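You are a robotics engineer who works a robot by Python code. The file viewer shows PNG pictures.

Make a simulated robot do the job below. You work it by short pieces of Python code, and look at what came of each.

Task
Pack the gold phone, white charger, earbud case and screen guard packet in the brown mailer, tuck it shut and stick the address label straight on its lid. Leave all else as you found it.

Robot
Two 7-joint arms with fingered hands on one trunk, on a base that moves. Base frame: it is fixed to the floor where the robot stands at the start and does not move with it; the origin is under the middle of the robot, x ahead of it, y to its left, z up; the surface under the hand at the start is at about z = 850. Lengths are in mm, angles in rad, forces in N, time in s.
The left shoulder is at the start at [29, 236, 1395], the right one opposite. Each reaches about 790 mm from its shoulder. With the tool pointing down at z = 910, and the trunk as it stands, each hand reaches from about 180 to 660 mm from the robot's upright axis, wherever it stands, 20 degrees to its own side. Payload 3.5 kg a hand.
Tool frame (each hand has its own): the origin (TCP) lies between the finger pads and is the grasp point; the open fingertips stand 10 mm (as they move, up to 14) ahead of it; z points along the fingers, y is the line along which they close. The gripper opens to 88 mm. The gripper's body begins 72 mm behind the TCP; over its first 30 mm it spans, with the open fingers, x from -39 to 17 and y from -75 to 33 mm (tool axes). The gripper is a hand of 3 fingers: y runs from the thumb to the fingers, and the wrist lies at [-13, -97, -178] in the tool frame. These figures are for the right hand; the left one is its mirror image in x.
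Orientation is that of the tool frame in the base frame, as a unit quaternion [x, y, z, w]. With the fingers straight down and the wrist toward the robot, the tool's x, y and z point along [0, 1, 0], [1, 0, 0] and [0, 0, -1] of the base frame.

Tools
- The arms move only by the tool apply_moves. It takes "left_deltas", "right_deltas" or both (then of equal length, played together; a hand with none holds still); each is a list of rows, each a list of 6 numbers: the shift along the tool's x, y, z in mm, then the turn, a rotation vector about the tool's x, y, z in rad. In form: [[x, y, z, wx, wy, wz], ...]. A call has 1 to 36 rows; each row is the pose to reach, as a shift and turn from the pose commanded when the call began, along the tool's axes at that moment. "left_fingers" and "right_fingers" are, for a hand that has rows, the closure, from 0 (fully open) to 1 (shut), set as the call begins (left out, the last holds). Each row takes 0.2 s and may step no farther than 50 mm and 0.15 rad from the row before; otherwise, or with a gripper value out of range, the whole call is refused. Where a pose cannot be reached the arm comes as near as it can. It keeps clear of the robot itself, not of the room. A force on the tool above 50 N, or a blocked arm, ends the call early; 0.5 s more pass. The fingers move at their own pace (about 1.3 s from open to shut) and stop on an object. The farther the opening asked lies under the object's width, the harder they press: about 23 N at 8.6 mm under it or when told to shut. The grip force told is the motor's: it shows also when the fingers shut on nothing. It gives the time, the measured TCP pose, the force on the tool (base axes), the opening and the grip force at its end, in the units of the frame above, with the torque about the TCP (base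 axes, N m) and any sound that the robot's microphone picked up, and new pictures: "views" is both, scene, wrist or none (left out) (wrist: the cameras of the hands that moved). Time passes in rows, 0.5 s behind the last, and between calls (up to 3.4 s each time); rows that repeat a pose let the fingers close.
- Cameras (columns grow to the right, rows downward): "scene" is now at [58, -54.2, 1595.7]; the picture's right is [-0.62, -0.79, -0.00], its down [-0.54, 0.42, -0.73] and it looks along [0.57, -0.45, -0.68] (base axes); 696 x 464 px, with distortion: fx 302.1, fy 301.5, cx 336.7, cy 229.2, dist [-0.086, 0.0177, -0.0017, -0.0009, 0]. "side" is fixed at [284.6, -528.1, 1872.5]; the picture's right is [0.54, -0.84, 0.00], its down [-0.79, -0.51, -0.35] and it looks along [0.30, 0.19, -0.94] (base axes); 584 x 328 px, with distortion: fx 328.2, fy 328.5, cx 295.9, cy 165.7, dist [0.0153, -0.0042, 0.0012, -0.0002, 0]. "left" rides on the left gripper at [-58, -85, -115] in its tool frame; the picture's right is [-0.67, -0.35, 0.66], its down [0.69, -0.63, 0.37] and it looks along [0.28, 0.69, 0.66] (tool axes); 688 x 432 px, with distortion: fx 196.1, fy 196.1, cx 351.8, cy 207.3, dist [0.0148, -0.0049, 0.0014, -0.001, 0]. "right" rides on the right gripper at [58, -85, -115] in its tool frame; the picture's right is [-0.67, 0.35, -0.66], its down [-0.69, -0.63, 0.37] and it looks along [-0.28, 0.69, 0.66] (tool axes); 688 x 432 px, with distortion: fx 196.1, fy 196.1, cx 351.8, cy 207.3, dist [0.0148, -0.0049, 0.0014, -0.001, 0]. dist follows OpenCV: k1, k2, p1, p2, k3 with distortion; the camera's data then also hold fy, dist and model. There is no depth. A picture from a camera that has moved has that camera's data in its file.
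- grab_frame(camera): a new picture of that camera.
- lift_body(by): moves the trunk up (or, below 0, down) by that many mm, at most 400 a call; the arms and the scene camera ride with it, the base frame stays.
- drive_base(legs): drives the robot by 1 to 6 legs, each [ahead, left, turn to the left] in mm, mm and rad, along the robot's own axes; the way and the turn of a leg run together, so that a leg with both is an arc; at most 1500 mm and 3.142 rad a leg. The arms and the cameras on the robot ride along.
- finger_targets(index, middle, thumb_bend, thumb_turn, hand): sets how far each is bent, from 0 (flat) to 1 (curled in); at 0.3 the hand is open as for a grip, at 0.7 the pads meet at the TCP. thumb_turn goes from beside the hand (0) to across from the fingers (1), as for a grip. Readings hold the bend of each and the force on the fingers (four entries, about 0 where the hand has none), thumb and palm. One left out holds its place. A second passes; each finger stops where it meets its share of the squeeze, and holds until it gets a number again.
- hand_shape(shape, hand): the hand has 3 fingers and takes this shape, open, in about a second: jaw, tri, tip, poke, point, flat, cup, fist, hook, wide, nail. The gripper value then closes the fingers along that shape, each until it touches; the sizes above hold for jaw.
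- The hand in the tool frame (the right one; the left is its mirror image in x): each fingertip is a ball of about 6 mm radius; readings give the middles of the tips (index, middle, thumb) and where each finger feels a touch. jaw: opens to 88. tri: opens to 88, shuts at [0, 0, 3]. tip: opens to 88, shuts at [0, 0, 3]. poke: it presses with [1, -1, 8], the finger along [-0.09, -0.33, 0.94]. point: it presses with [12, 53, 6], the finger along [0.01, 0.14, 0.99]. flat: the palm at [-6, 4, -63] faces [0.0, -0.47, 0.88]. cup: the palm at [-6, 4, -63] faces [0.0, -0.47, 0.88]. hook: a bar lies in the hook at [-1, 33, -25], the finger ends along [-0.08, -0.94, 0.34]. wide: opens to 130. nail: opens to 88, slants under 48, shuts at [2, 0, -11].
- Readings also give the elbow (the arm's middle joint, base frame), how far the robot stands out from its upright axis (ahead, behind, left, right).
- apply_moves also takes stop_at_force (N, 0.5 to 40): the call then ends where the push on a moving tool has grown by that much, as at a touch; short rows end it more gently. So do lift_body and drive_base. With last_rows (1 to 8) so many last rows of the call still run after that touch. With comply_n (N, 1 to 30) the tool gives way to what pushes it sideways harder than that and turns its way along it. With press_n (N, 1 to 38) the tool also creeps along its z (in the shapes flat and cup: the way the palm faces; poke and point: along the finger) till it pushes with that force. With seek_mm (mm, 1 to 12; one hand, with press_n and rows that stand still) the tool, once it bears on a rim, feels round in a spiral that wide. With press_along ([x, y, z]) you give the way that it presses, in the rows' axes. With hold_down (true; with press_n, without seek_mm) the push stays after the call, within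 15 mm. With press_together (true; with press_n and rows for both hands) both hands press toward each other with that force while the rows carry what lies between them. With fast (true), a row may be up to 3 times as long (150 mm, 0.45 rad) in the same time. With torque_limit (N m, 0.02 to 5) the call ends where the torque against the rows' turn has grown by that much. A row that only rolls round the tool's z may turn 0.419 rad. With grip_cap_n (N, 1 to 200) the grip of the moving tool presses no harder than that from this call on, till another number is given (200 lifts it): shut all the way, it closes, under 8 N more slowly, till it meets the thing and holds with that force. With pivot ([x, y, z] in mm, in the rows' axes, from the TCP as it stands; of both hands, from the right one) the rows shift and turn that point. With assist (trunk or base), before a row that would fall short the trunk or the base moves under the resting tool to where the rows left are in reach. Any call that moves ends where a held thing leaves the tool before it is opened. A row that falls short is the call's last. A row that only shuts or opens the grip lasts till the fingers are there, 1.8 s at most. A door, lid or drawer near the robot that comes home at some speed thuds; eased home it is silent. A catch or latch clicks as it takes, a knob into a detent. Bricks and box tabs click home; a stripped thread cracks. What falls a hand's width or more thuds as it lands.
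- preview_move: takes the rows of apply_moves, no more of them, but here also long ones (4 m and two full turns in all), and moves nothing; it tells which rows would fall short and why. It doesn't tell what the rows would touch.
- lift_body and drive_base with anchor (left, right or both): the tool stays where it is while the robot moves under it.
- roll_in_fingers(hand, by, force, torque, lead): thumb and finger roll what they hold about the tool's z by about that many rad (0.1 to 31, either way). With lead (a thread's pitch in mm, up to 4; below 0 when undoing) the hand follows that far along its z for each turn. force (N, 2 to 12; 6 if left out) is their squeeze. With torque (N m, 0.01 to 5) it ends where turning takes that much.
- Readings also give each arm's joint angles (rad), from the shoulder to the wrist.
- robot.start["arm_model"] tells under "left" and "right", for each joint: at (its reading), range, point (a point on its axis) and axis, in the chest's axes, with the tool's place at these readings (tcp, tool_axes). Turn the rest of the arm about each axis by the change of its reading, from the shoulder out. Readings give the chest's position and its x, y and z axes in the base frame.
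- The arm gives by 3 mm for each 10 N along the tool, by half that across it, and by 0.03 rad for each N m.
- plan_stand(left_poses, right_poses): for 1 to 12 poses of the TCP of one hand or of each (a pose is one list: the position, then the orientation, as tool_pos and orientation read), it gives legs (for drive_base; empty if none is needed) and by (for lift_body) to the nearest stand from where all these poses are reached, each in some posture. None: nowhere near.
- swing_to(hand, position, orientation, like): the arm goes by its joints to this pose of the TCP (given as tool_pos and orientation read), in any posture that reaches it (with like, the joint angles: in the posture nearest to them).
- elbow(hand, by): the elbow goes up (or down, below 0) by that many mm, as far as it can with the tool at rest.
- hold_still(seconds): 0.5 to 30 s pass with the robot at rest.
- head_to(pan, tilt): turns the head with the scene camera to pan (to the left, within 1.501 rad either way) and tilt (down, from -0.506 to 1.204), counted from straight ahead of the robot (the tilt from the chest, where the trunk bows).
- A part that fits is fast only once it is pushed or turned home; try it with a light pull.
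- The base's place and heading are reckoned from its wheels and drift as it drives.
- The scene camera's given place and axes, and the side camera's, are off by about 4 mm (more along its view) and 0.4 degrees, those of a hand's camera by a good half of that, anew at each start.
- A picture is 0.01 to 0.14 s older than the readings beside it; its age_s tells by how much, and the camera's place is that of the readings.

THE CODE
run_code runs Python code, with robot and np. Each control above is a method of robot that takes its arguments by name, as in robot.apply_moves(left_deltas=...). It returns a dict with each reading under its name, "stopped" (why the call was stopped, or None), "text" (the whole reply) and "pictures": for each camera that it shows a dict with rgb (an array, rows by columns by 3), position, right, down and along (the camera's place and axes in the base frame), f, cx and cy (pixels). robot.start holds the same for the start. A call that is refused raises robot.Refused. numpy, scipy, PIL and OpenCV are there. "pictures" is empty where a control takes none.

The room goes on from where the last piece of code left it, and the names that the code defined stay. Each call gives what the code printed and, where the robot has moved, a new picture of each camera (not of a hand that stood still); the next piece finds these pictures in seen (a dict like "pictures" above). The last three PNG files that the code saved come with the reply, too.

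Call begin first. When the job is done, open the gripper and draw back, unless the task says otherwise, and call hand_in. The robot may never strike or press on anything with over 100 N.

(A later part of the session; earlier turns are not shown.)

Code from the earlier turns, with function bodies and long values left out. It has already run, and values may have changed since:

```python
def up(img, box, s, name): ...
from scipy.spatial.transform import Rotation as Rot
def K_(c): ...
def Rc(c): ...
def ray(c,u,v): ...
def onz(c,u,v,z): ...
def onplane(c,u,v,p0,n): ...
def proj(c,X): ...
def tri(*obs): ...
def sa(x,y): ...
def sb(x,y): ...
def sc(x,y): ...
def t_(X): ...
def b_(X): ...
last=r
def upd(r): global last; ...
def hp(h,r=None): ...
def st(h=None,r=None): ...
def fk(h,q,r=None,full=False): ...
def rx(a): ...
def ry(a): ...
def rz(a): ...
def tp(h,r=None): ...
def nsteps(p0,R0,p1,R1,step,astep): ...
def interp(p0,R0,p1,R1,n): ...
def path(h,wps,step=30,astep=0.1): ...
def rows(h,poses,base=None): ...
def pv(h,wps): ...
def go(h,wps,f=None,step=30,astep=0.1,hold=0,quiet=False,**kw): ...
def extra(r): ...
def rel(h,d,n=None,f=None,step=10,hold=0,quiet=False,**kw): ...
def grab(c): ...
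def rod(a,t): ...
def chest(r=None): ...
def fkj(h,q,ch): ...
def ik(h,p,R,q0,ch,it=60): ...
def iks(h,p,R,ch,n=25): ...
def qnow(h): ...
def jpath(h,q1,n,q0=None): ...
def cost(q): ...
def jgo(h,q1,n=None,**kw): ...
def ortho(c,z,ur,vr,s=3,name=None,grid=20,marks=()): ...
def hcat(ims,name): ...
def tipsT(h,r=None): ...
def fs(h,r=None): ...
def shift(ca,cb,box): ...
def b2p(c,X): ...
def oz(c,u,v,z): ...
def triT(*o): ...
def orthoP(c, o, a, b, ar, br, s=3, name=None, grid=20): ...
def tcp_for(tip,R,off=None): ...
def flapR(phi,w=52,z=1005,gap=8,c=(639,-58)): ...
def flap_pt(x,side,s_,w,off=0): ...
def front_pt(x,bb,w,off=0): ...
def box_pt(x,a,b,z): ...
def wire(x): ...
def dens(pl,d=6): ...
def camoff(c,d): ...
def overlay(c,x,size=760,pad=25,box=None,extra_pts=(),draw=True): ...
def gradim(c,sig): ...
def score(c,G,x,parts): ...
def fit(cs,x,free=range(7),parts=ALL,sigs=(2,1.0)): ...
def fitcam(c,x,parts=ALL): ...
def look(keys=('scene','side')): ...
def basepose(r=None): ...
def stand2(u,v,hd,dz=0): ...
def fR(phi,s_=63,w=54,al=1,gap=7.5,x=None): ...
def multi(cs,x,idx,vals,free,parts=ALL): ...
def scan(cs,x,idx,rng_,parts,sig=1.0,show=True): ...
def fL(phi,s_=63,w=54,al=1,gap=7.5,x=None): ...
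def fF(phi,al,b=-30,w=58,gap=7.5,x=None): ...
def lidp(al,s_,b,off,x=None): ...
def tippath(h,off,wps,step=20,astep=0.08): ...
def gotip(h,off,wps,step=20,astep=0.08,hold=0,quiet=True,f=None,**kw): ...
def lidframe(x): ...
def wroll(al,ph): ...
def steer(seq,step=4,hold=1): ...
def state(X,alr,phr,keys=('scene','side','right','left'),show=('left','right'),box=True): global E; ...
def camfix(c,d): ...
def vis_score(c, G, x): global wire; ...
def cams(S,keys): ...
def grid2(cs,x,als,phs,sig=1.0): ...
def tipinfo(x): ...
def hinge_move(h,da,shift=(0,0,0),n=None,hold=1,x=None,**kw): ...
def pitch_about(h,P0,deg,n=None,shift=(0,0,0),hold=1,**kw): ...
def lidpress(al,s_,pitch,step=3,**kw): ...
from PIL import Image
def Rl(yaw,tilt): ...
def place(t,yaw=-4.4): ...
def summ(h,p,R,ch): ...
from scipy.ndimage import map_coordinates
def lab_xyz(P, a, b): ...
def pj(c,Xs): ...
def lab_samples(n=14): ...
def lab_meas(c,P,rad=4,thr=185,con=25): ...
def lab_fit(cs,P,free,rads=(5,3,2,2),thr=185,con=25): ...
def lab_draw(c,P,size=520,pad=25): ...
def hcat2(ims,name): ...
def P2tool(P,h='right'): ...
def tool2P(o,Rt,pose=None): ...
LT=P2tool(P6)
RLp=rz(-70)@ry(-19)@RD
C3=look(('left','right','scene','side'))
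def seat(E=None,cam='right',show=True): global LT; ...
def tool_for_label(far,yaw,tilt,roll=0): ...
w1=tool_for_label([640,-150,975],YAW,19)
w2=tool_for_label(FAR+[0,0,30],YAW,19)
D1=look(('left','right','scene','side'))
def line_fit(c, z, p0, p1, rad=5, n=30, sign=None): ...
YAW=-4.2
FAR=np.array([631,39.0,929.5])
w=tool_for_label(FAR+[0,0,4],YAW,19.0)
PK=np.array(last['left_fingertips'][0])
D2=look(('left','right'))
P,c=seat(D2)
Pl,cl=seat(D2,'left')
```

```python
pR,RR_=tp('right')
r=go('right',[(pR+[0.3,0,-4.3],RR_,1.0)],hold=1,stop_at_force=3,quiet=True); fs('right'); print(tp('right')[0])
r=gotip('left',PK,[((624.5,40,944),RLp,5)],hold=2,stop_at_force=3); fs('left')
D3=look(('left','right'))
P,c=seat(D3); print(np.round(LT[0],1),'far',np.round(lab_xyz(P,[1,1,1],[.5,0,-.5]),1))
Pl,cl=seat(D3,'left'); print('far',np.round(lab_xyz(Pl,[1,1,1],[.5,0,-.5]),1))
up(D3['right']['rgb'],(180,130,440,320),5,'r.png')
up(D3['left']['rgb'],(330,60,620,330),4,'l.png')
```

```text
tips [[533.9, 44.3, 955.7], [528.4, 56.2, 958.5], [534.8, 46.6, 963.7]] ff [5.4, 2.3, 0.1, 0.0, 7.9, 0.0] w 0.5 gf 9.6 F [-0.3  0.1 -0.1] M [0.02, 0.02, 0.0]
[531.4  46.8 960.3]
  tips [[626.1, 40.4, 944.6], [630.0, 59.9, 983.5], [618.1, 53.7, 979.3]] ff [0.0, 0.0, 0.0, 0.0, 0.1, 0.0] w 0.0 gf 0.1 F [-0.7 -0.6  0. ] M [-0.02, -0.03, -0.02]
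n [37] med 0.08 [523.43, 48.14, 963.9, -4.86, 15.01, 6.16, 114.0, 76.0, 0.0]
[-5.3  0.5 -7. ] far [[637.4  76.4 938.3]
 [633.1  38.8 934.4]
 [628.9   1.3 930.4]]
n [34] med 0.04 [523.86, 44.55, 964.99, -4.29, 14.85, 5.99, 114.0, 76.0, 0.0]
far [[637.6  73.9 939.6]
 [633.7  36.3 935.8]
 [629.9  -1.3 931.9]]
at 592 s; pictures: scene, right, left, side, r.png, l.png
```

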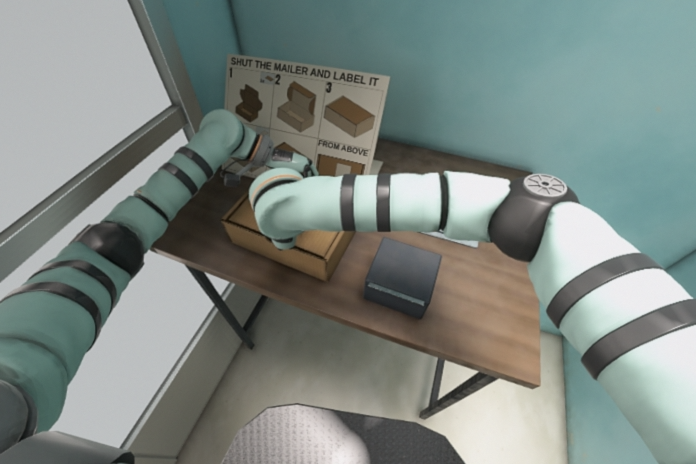

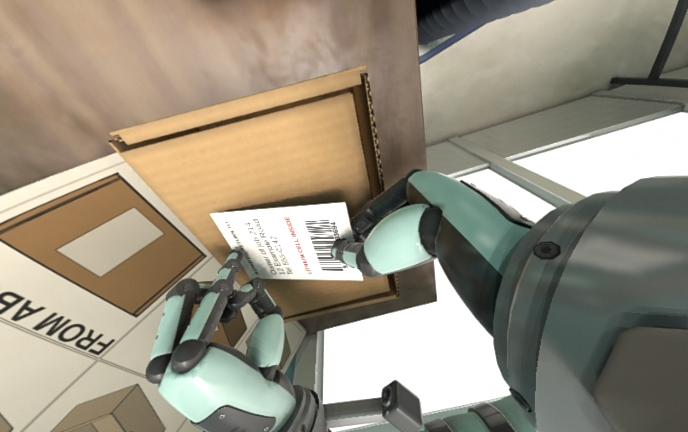

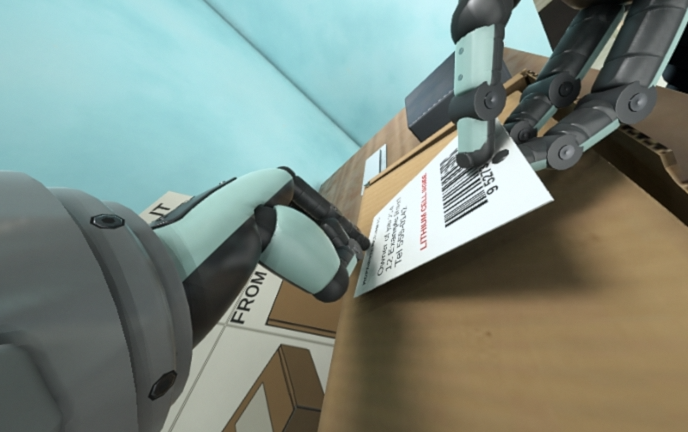

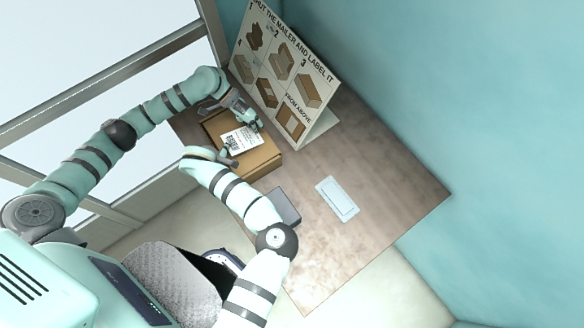

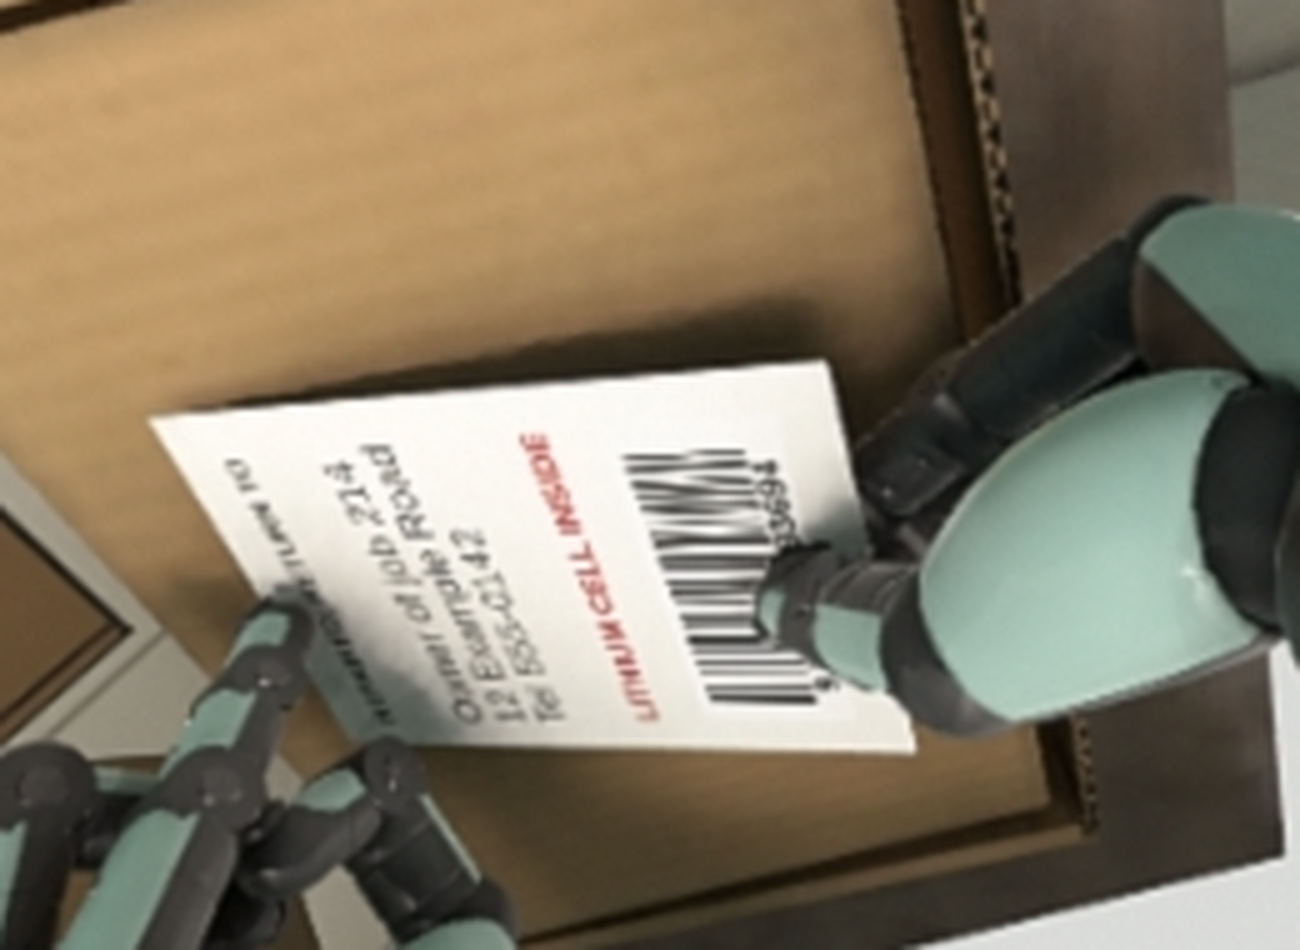

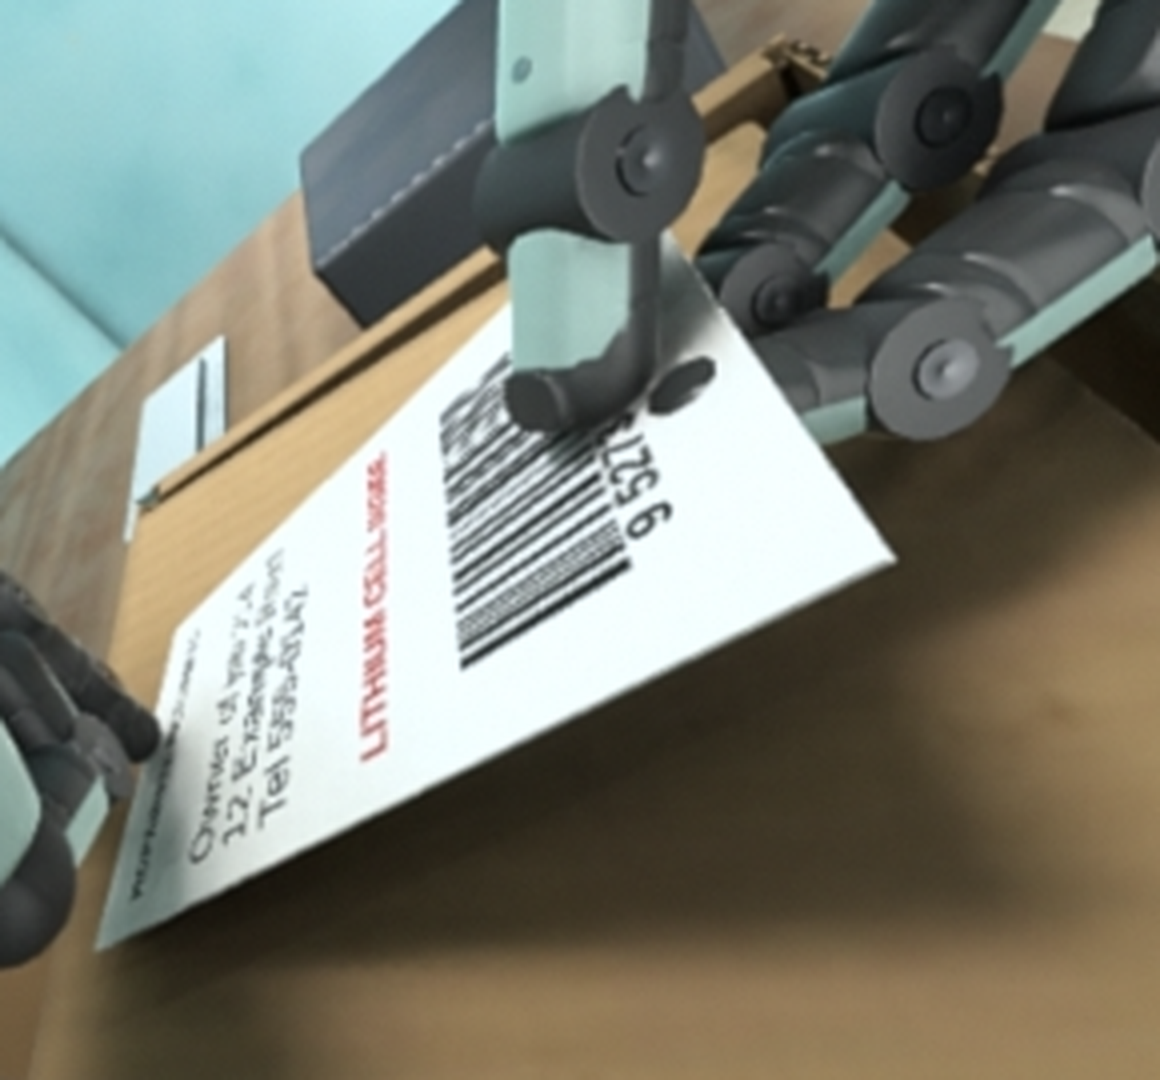

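```python
for z in (941.5,939.5,938):
    r=gotip('left',PK,[((625,40,z),RLp,1.0)],hold=1,stop_at_force=3); fs('left')
    if last['left_finger forces'][0]>1.2: break
fs('right')
D4=look(('left','right'))
P,c=seat(D4); print(np.round(LT[0],1),'far',np.round(lab_xyz(P,[1,1,1],[.5,0,-.5]),1))
Pl,cl=seat(D4,'left'); print('far',np.round(lab_xyz(Pl,[1,1,1],[.5,0,-.5]),1))
up(D4['right']['rgb'],(180,130,440,320),5,'r.png')
up(D4['left']['rgb'],(330,60,620,330),4,'l.png')
```

```text
tips [[625.1, 40.2, 942.1], [629.0, 59.7, 981.0], [617.1, 53.5, 976.9]] ff [0.1, 0.0, 0.0, 0.1, 0.1, 0.0] w 0.0 gf 0.1 F [ 1.2 -0.1  0.6] M [-0.01, -0.01, 0.02]
  tips [[625.5, 39.8, 938.2], [629.0, 59.2, 976.7], [617.1, 53.0, 972.5]] ff [0.5, 0.0, 0.0, 0.0, 0.0, 0.0] w 0.0 gf 0.0 F [-0.3  0.2  0.6] M [0.01, 0.05, 0.01]
  tips [[626.1, 38.2, 937.9], [628.9, 59.3, 976.6], [618.0, 51.7, 972.3]] ff [0.2, 0.0, 0.1, 0.1, 0.0, 0.0] w 0.0 gf 0.1 F [ 0.9 -0.2 -0.6] M [0.01, -0.01, -0.01]
  tips [[535.7, 42.8, 955.5], [528.4, 56.2, 958.5], [534.6, 46.9, 964.8]] ff [5.8, 3.3, 0.0, 0.1, 8.9, 0.0] w 0.8 gf 10.2 F [-0.3  0.1  0.7] M [-0.01, 0.03, -0.02]
n [35] med 0.09 [523.79, 47.56, 965.06, -6.18, 17.52, 0.52, 114.0, 76.0, 0.0]
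[-4.9 -0.7 -7.5] far [[636.1  73.6 931.1]
 [631.9  35.9 930.7]
 [627.7  -1.9 930.4]]
n [32] med 0.06 [524.67, 42.6, 966.33, -5.48, 16.99, 0.34, 114.0, 76.0, 0.0]
far [[636.9  70.  933.2]
 [633.2  32.2 933. ]
 [629.5  -5.6 932.8]]
at 596 s; pictures: scene, left, side, r.png, l.png
```

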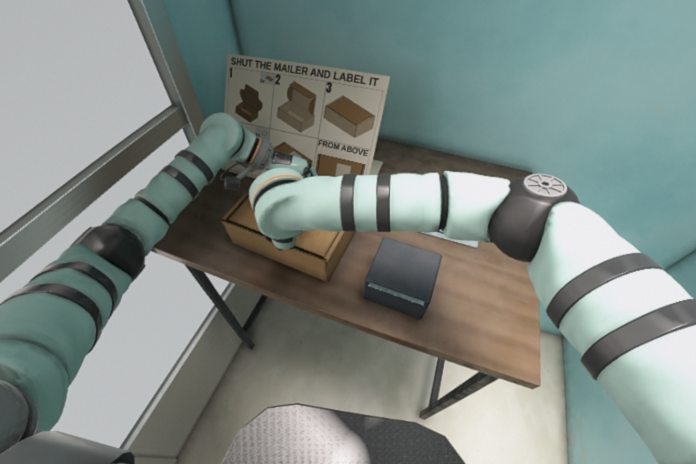

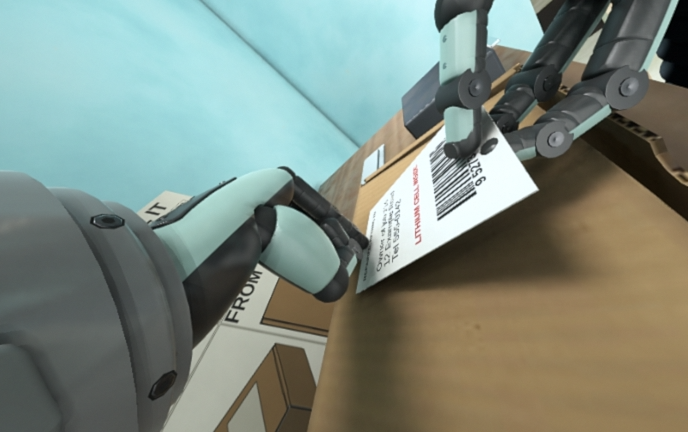

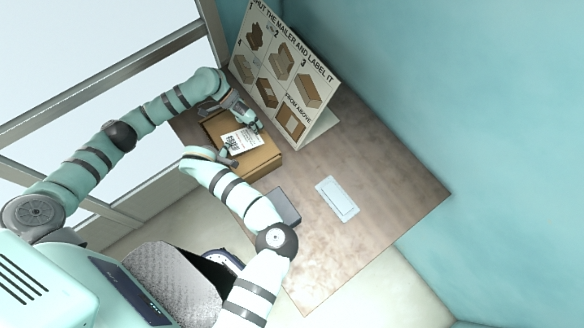

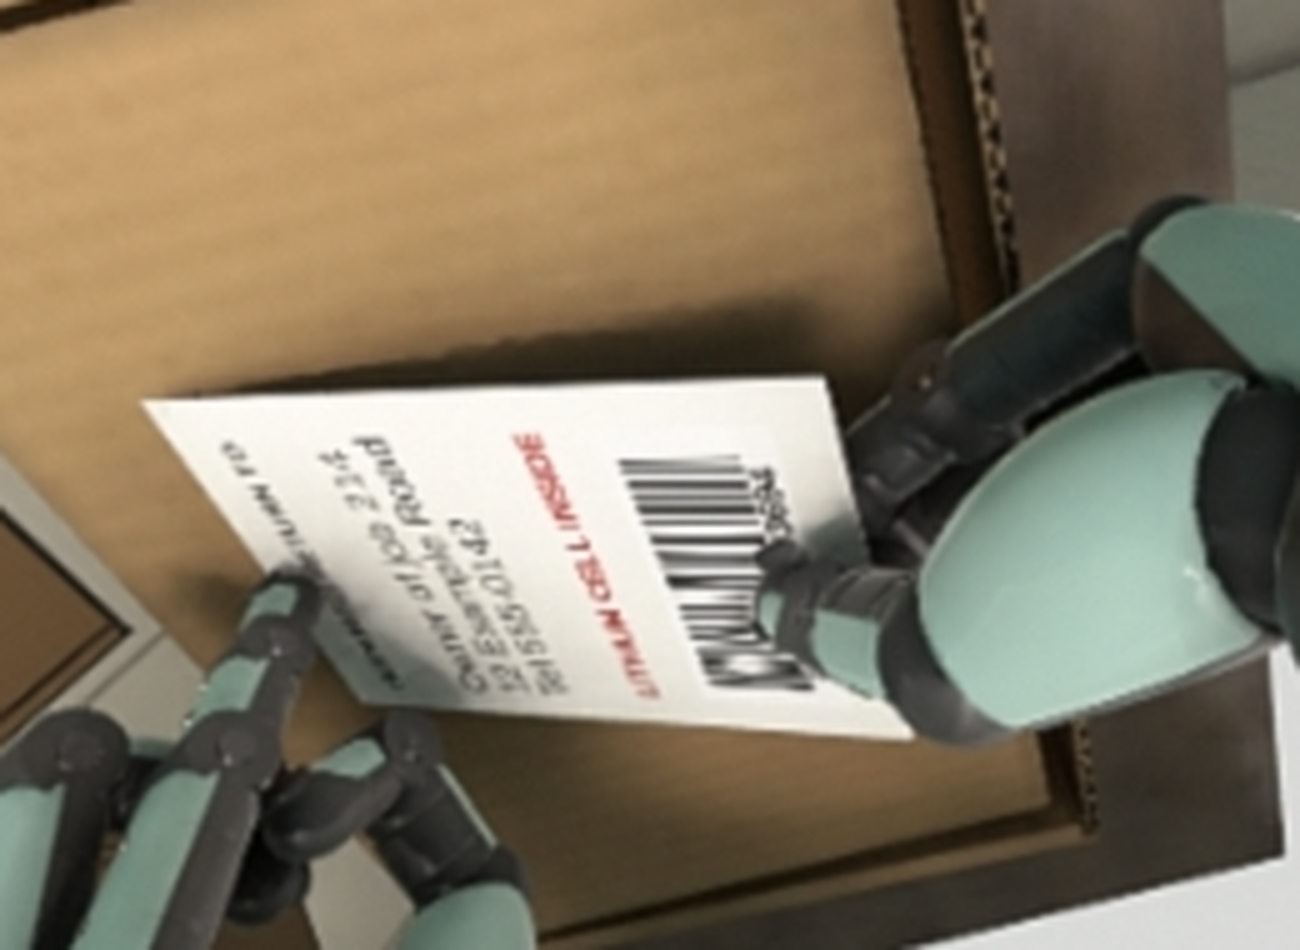

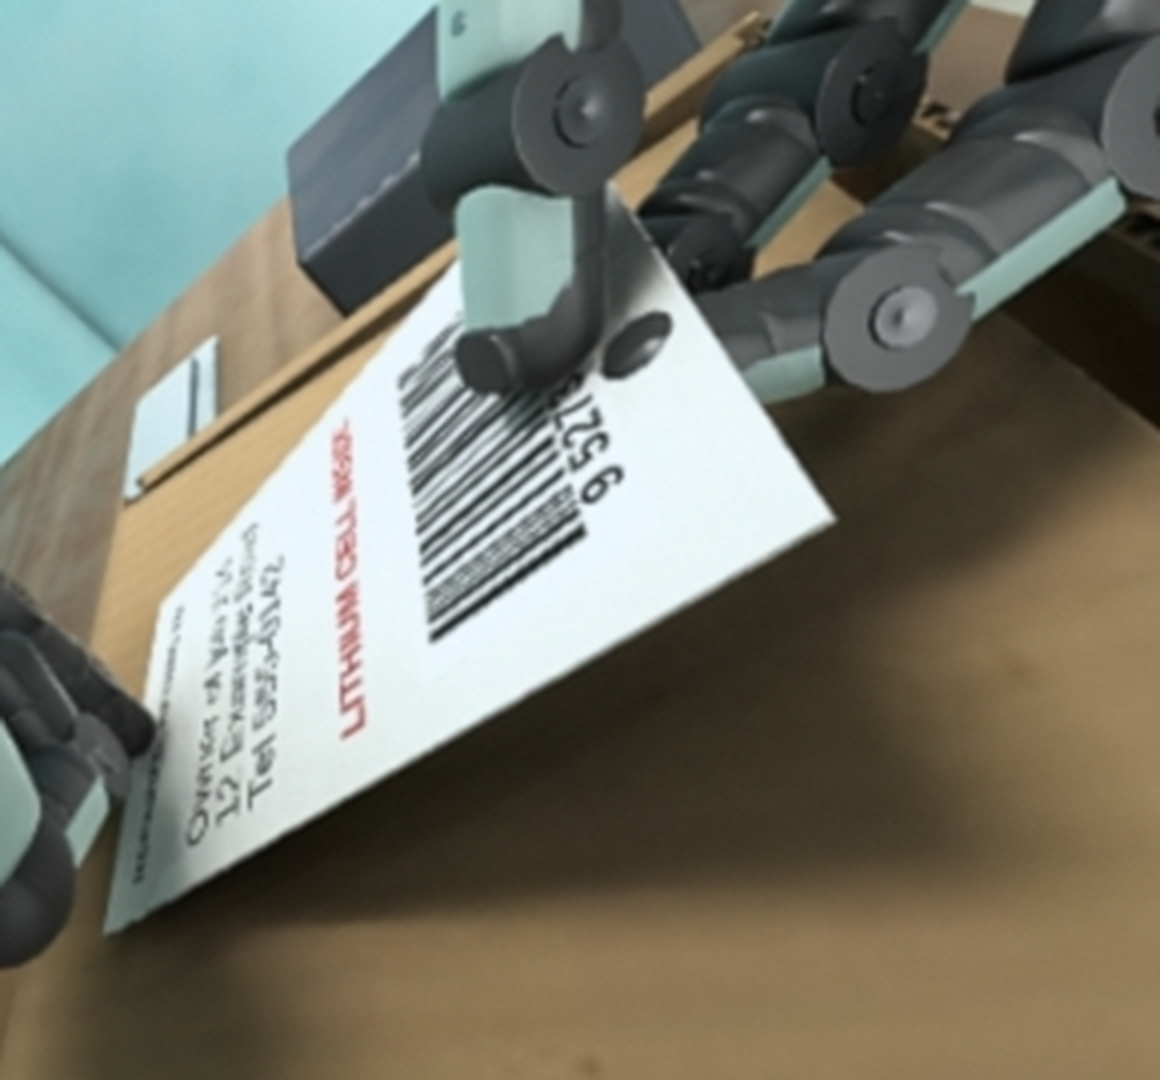

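```python
r=upd(robot.apply_moves(left_deltas=[[0,0,0,0,0,0]]*8,press_n=1.5,hold_down=True)); fs('left'); extra(r)
D5=look(('right',)); P,c=seat(D5); fs('right')
print('far',np.round(lab_xyz(P,[1,1,1],[.5,0,-.5]),1))
```

```text
tips [[626.1, 39.7, 937.2], [629.7, 60.4, 976.8], [618.7, 52.9, 972.5]] ff [1.9, 0.0, 0.0, 0.1, 0.0, 0.0] w 0.0 gf 0.0 F [ 0.6 -0.2  2.9] M [-0.0, 0.01, -0.02]
  >> left joints allow a turn about the tool's z of: [0.698, -2.793]
  >> stops so far: 1
n [37] med 0.09 [523.79, 47.37, 965.15, -5.79, 17.65, 0.47, 114.0, 76.0, 0.0]
  tips [[535.6, 42.9, 956.9], [527.7, 55.8, 958.4], [534.4, 46.8, 964.9]] ff [6.5, 3.0, 0.1, 0.1, 9.2, 0.1] w 0.8 gf 10.1 F [ 0.2 -0.5 -0.3] M [0.03, -0.01, -0.01]
far [[635.8  74.2 930.9]
 [631.9  36.4 930.6]
 [627.9  -1.4 930.3]]
at 598 s; pictures: scene, side
```

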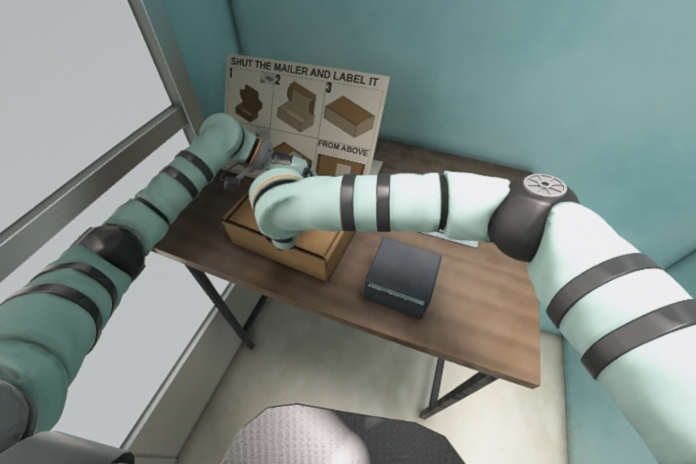

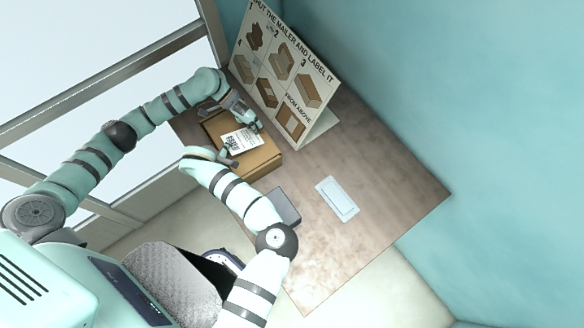

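```python
def swing(deg,piv,n=4,extra_d=(0,0,0),**kw):
    p,R=tp('right'); rr=[]
    for k in range(1,n+1):
        Q=rz(deg*k/n); p1=np.array(piv)+Q@(p-np.array(piv))+np.array(extra_d)*k/n
        rr.append([*map(float,R.T@(p1-p)),*map(float,Rot.from_matrix(R.T@Q@R).as_rotvec())])
    return upd(robot.apply_moves(right_deltas=rr+[rr[-1]],**kw))
r=swing(1.6,[624,39,930]); fs('right'); fs('left'); print(r['stopped'],tp('right')[0])
D6=look(('right','left')); P,c=seat(D6); print('far',np.round(lab_xyz(P,[1,1,1],[.5,0,-.5]),1))
Pl,cl=seat(D6,'left')
print('right wall outer',line_fit(c,930.6,(495,-57.5),(635,-67.5),sign=1))
```

```text
tips [[534.9, 39.5, 957.1], [526.7, 52.2, 958.5], [533.6, 43.3, 965.2]] ff [6.5, 3.0, 0.0, 0.0, 9.2, 0.1] w 0.8 gf 9.8 F [ 0.1  0.8 -0.2] M [0.01, 0.05, 0.04]
  tips [[625.9, 39.8, 938.7], [629.8, 60.1, 977.3], [618.9, 52.5, 973.0]] ff [2.7, 0.0, 0.0, 0.0, 0.0, 0.1] w 0.0 gf 0.1 F [ 1.1 -0.4  2.6] M [-0.03, -0.01, 0.02]
None [530.5  43.1 960.6]
n [37] med 0.11 [522.99, 43.85, 966.06, -3.96, 17.6, 0.52, 114.0, 76.0, 0.0]
far [[634.1  74.2 931.9]
 [631.4  36.3 931.6]
 [628.7  -1.6 931.3]]
n [33] med 0.04 [524.08, 40.83, 965.15, -3.5, 17.08, 0.2, 114.0, 76.0, 0.0]
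right wall outer (np.float64(-4.18), array([495. , -57.8]), array([635. , -68.1]), 30)
at 599 s; pictures: scene, side
```

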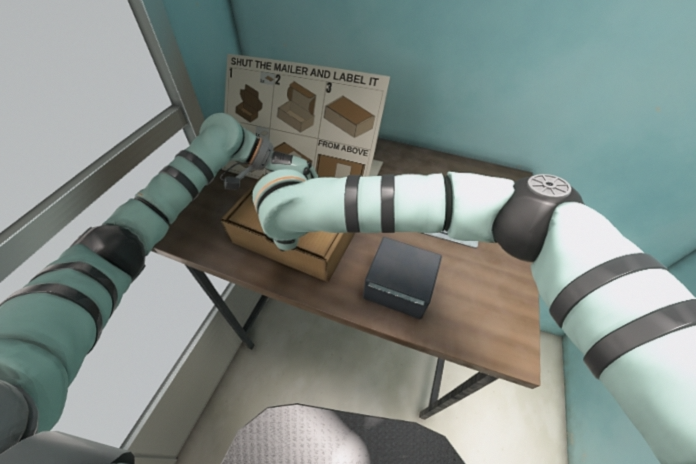

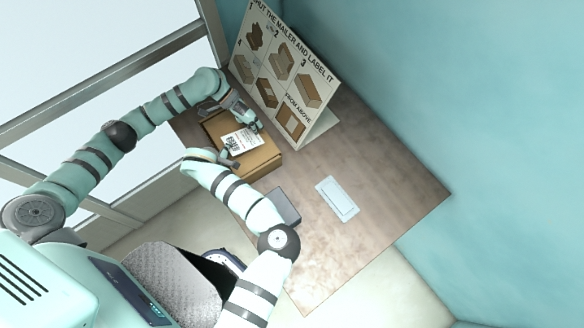

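```python
def knuck(p,R,w):
    s=w/34; pts=[]
    for xt,xp in ((5,8),(-9.5,-11)):
        pts+=[[xt,5.5+w/2,3],[(xt+xp)/2,20+15*s,-3-2*s],[xp,33.5+10.5*s,-24-4*s]]
    return p+np.array(pts)@R.T
print(np.round(knuck(*tp('right'),0),1))
r=upd(robot.apply_moves(right_deltas=[[0,0,0,0,0,0]]*4,right_fingers=0.94)); fs('right'); fs('left'); print(r['stopped'])
D7=look(('right','left'))
cr,cl=cams(D7,('right','left'))
P=lab_fit([cr],P,[0,1,2,3,4,5],rads=(8,5,3,2,2)); Pl=lab_fit([cl],Pl,[0,1,2,3,4,5],rads=(14,8,4,2,2))
up(D7['right']['rgb'],(180,130,440,320),5,'r.png')
up(D7['left']['rgb'],(330,60,688,330),3,'l.png')
```

```text
[[532.5  40.1 953.4]
 [521.9  35.7 942.6]
 [500.1  24.1 938.8]
 [526.2  52.8 956.5]
 [514.6  50.4 946.1]
 [491.8  40.7 942.7]]
  tips [[534.8, 38.8, 954.2], [527.0, 52.5, 957.4], [534.9, 43.5, 967.8]] ff [0.3, 0.1, 0.0, 0.1, 0.2, 0.1] w 4.1 gf 0.0 F [ 0.4 -0.2  0.9] M [-0.02, -0.02, 0.0]
  tips [[623.5, 41.3, 938.9], [627.5, 59.9, 977.8], [615.6, 53.6, 973.5]] ff [0.7, 0.1, 0.0, 0.0, 0.0, 0.1] w 0.0 gf 0.1 F [-0.1  0.9  0.6] M [0.0, -0.03, 0.03]
None
n [36] med 0.07 [522.93, 43.99, 966.17, -4.12, 17.58, 0.43, 114.0, 76.0, 0.0]
n [32] med 0.03 [523.63, 41.7, 964.72, -3.59, 17.03, 0.17, 114.0, 76.0, 0.0]
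at 600 s; pictures: scene, right, side, r.png, l.png
```

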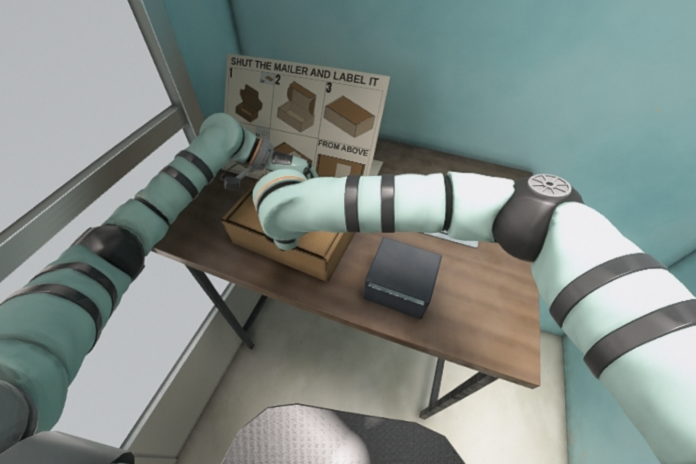

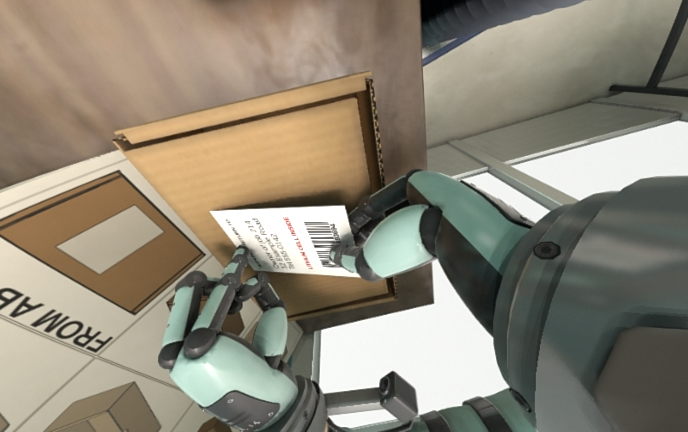

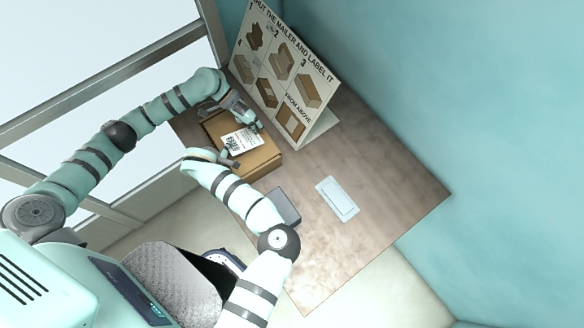

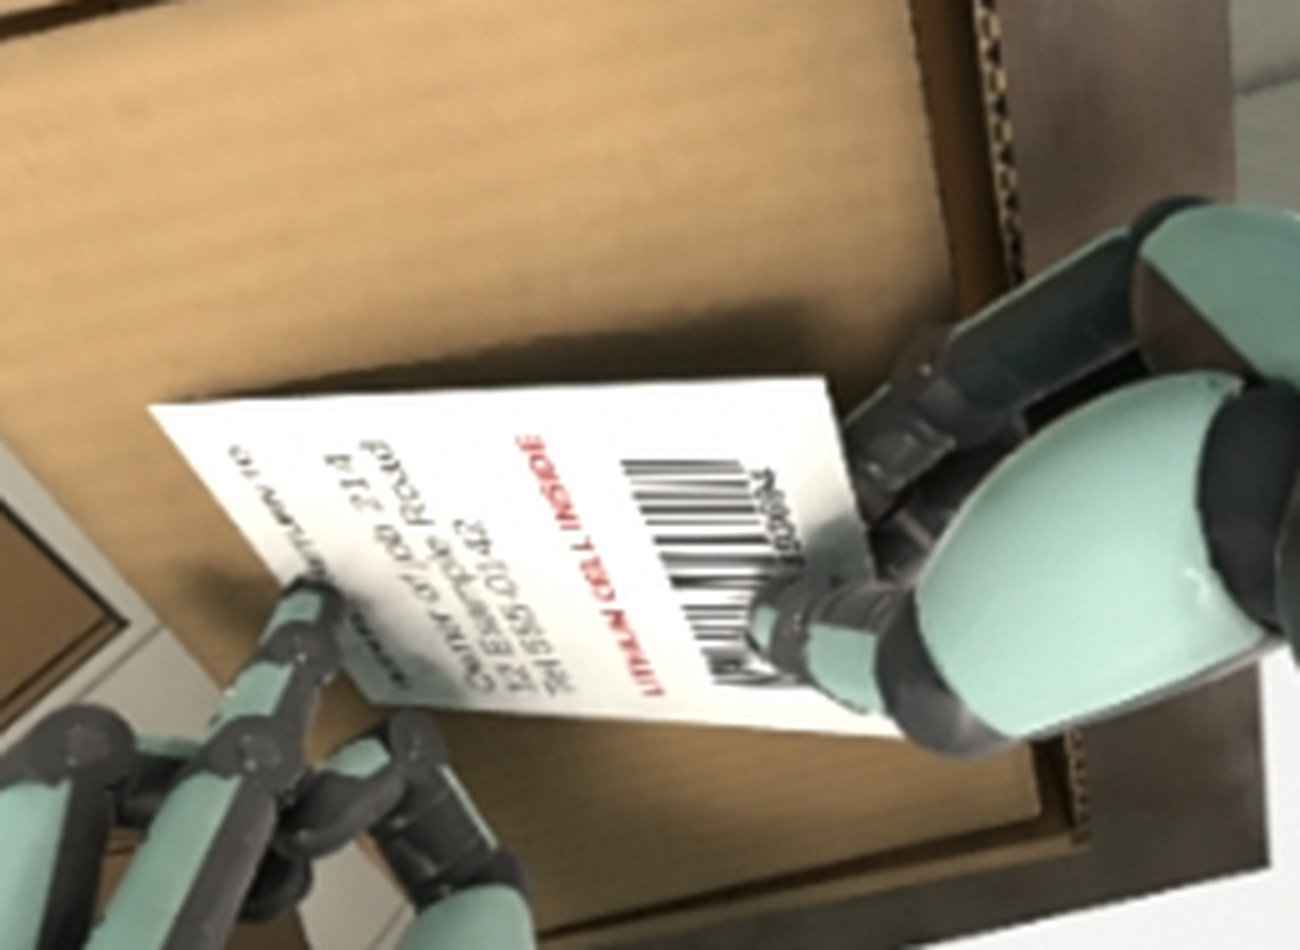

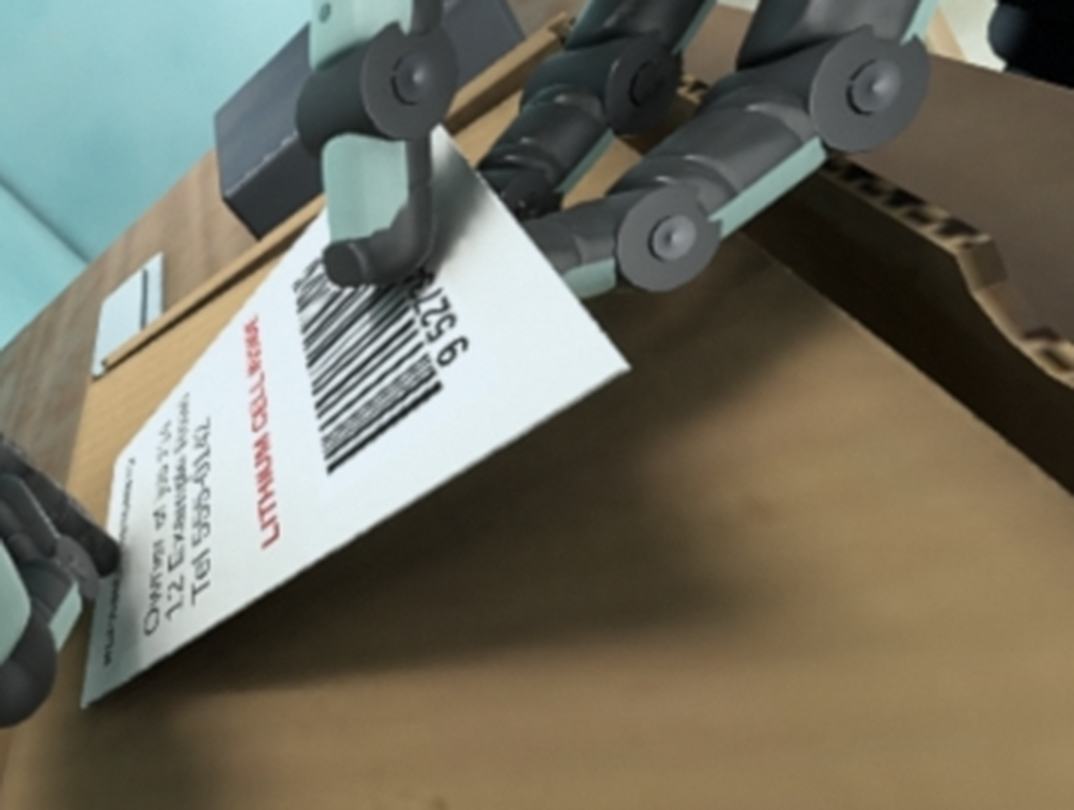

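```python
e2=rz(YAW)@np.array([0,1,0.]); e1=rz(YAW)@np.array([1,0,0.])
def rmove(deg,piv,d=(0,0,0),n=4,hold=1,f=None,**kw):
    p,R=tp('right'); rr=[]
    for k in range(1,n+1):
        Q=Rot.from_rotvec(e2*np.radians(deg*k/n)).as_matrix(); p1=np.array(piv)+Q@(p-np.array(piv))+np.array(d)*k/n
        rr.append([*map(float,R.T@(p1-p)),*map(float,Rot.from_matrix(R.T@Q@R).as_rotvec())])
    if f is not None: kw['right_fingers']=f
    r=upd(robot.apply_moves(right_deltas=rr+[rr[-1]]*hold,**kw)); 
    if r['stopped'] or 'reach' in r['text']: extra(r)
    return r
tm=tipsT('right')[1]
r=rmove(6,tm,d=[0.5,0,0],n=5,hold=0); fs('right')
r=rmove(0,tm,n=1,hold=1,f=0.84); fs('right'); fs('left')
print(np.round(knuck(*tp('right'),last['right_grip_width']),1))
D8=look(('right','left'))
cr,cl=cams(D8,('right','left'))
P=lab_fit([cr],np.array(P)+[-1,0,-4,0,-2,0,0,0,0],[0,1,2,3,4,5],rads=(8,5,3,2,2)); Pl=lab_fit([cl],np.array(Pl)+[-1,0,-4,0,-2,0,0,0,0],[0,1,2,3,4,5],rads=(14,8,4,2,2))
up(D8['right']['rgb'],(180,130,440,320),5,'r.png')
up(D8['left']['rgb'],(330,60,688,330),3,'l.png')
```

```text
tips [[534.2, 39.3, 954.5], [526.8, 53.0, 958.6], [535.8, 43.9, 968.0]] ff [0.0, 0.3, 0.0, 0.0, 0.3, 0.0] w 4.2 gf 0.2 F [-0.2  0.  -0.4] M [-0.01, 0.03, -0.01]
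  tips [[527.0, 40.5, 947.8], [522.2, 53.3, 951.5], [541.2, 45.4, 971.8]] ff [0.1, 0.0, 0.0, 0.0, 0.0, 0.1] w 14.4 gf 0.1 F [ 0.5  0.2 -0.6] M [0.02, -0.0, -0.01]
  tips [[625.6, 40.5, 936.1], [628.7, 61.1, 975.2], [616.7, 54.2, 971.1]] ff [1.1, 0.1, 0.0, 0.1, 0.0, 0.0] w 0.0 gf 0.0 F [ 0.4 -0.8  0.7] M [-0.02, -0.01, 0.01]
[[528.2  40.7 947.9]
 [516.3  36.  939.4]
 [494.7  24.  939.8]
 [522.2  53.4 951.7]
 [509.5  50.6 943.8]
 [486.9  40.6 944.8]]
n [31] med 0.04 [520.96, 44.08, 958.6, -3.97, 13.73, 0.23, 114.0, 76.0, 0.0]
n [37] med 0.04 [521.34, 42.01, 957.65, -3.71, 13.19, 0.07, 114.0, 76.0, 0.0]
at 603 s; pictures: scene, right, side, r.png, l.png
```

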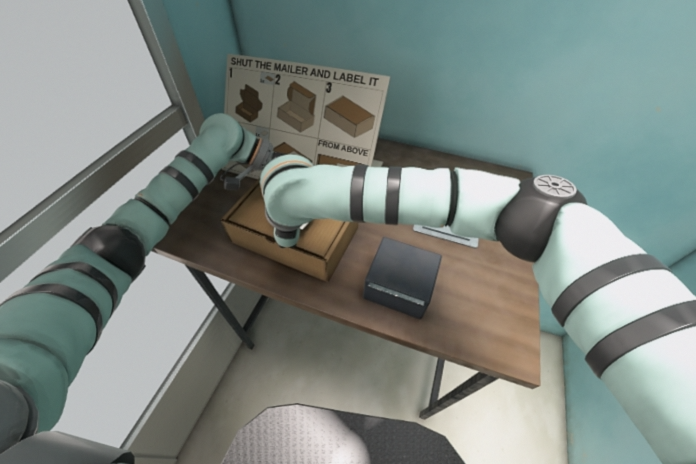

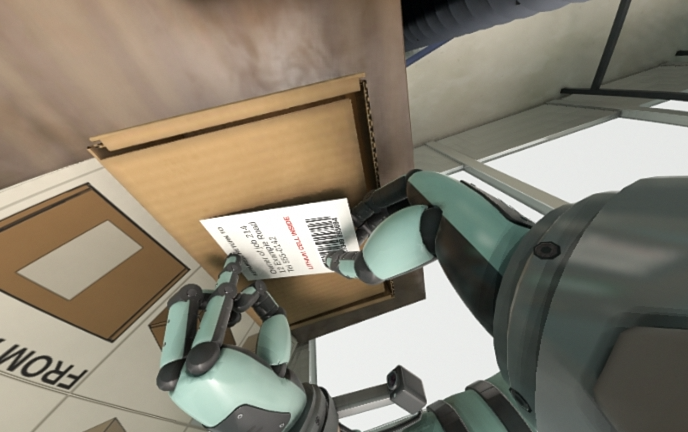

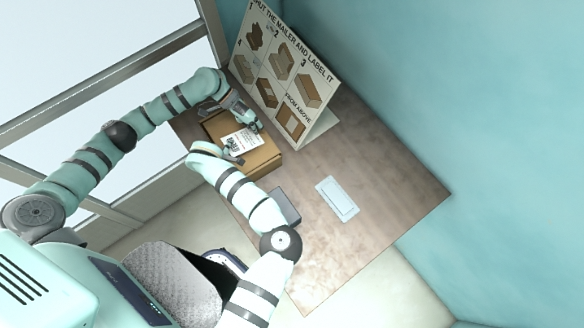

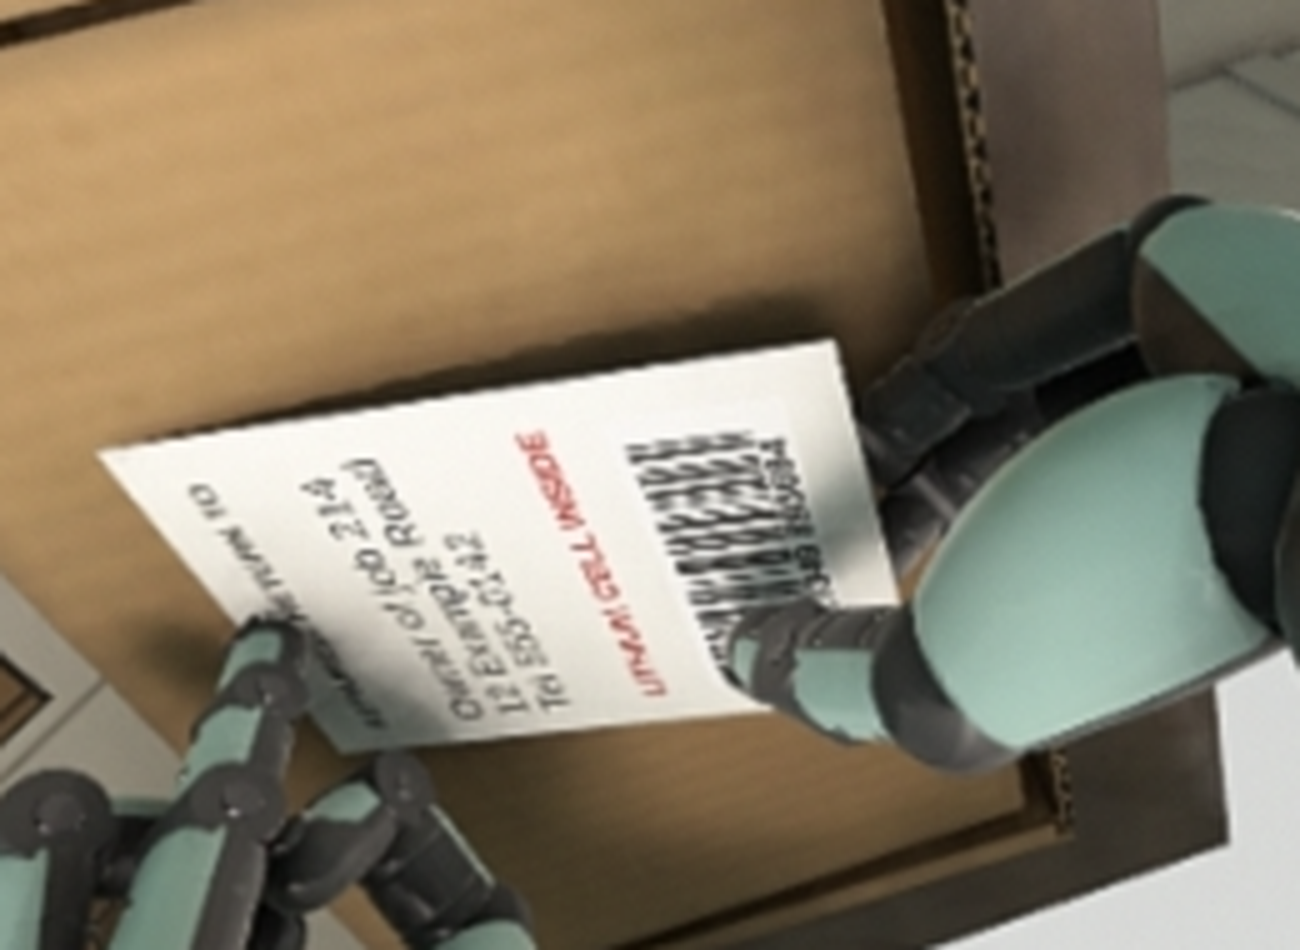

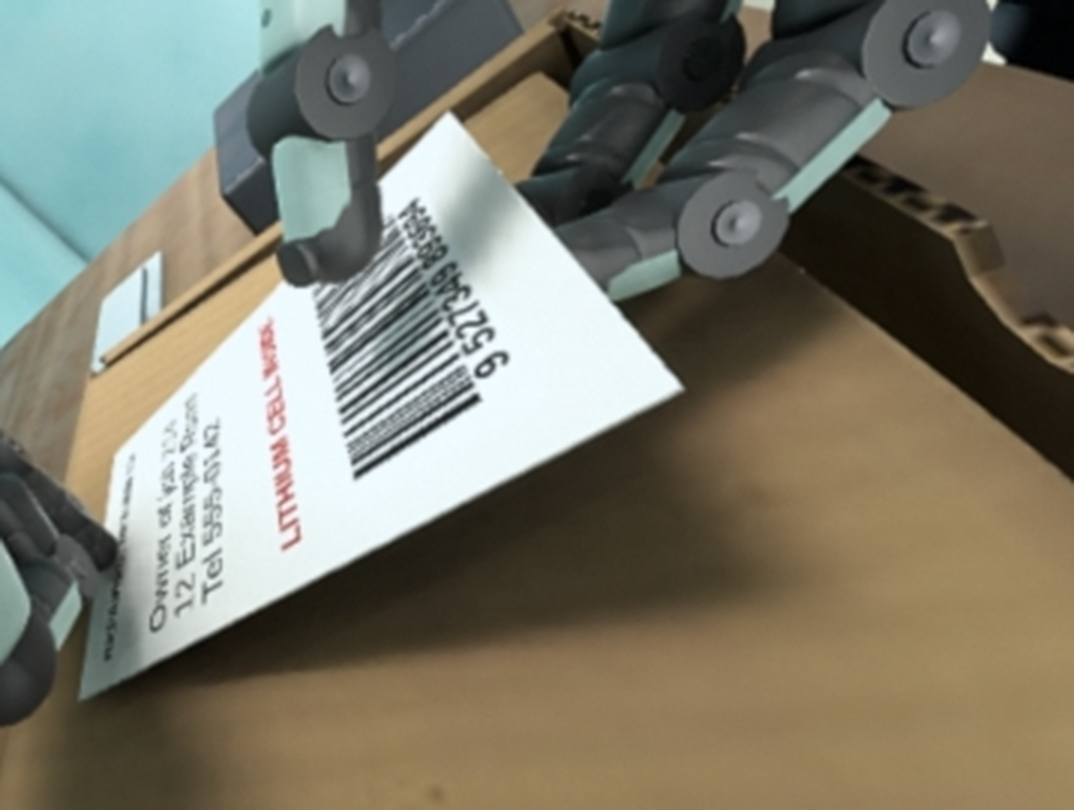

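```python
ti=tipsT('right')[0]
p,R=tp('right'); Q=Rot.from_rotvec(e2*np.radians(9)).as_matrix(); d=e1*4+[0,0,0.0]
print(np.round(knuck(ti+Q@(p-ti)+d,Q@R,30),1))
r=rmove(9,ti,d=d,n=6,hold=0); fs('right')
r=rmove(0,ti,n=1,hold=2,f=0.67); fs('right'); fs('left')
print(np.round(knuck(*tp('right'),last['right_grip_width']),1))
D9=look(('right','left'))
cr,cl=cams(D9,('right','left'))
P=lab_fit([cr],np.array(P)+[-1,0,-6,0,-3,0,0,0,0],[0,1,2,3,4,5],rads=(8,5,3,2,2)); Pl=lab_fit([cl],np.array(Pl)+[-1,0,-6,0,-3,0,0,0,0],[0,1,2,3,4,5],rads=(14,8,4,2,2))
up(D9['right']['rgb'],(180,130,440,320),5,'r.png')
up(D9['left']['rgb'],(330,60,688,330),3,'l.png')
```

```text
[[526.9  40.4 942. ]
 [513.9  35.3 936.6]
 [493.4  22.8 942.3]
 [521.7  53.1 946.8]
 [507.8  49.9 942.1]
 [486.5  39.4 948.6]]
  tips [[532.0, 39.9, 947.3], [527.8, 52.5, 951.9], [549.7, 44.4, 968.8]] ff [0.0, 0.1, 0.0, 0.0, 0.0, 0.0] w 14.1 gf 0.0 F [0.3 0.3 0.3] M [-0.02, -0.02, 0.02]
  tips [[529.0, 39.5, 940.9], [523.6, 52.9, 945.5], [553.5, 44.5, 974.0]] ff [0.0, 0.0, 0.0, 0.0, 0.1, 0.0] w 27.6 gf 0.1 F [0.5 0.5 0.2] M [-0.01, 0.04, 0.01]
  tips [[625.3, 40.2, 936.0], [628.5, 60.9, 975.1], [616.5, 53.8, 971.0]] ff [2.4, 0.0, 0.0, 0.0, 0.1, 0.1] w 0.0 gf 0.0 F [ 0.6 -0.3  2.5] M [-0.0, 0.01, -0.01]
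[[528.9  39.9 942. ]
 [515.9  34.9 936.4]
 [495.2  22.5 941.6]
 [523.6  52.5 946.9]
 [509.8  49.5 942. ]
 [488.3  39.  948. ]]
n [32] med 0.04 [518.9, 44.46, 951.46, -4.24, 10.79, 0.22, 114.0, 76.0, 0.0]
n [38] med 0.03 [520.04, 42.26, 952.63, -3.73, 10.59, 0.14, 114.0, 76.0, 0.0]
at 605 s; pictures: scene, right, side, r.png, l.png
```

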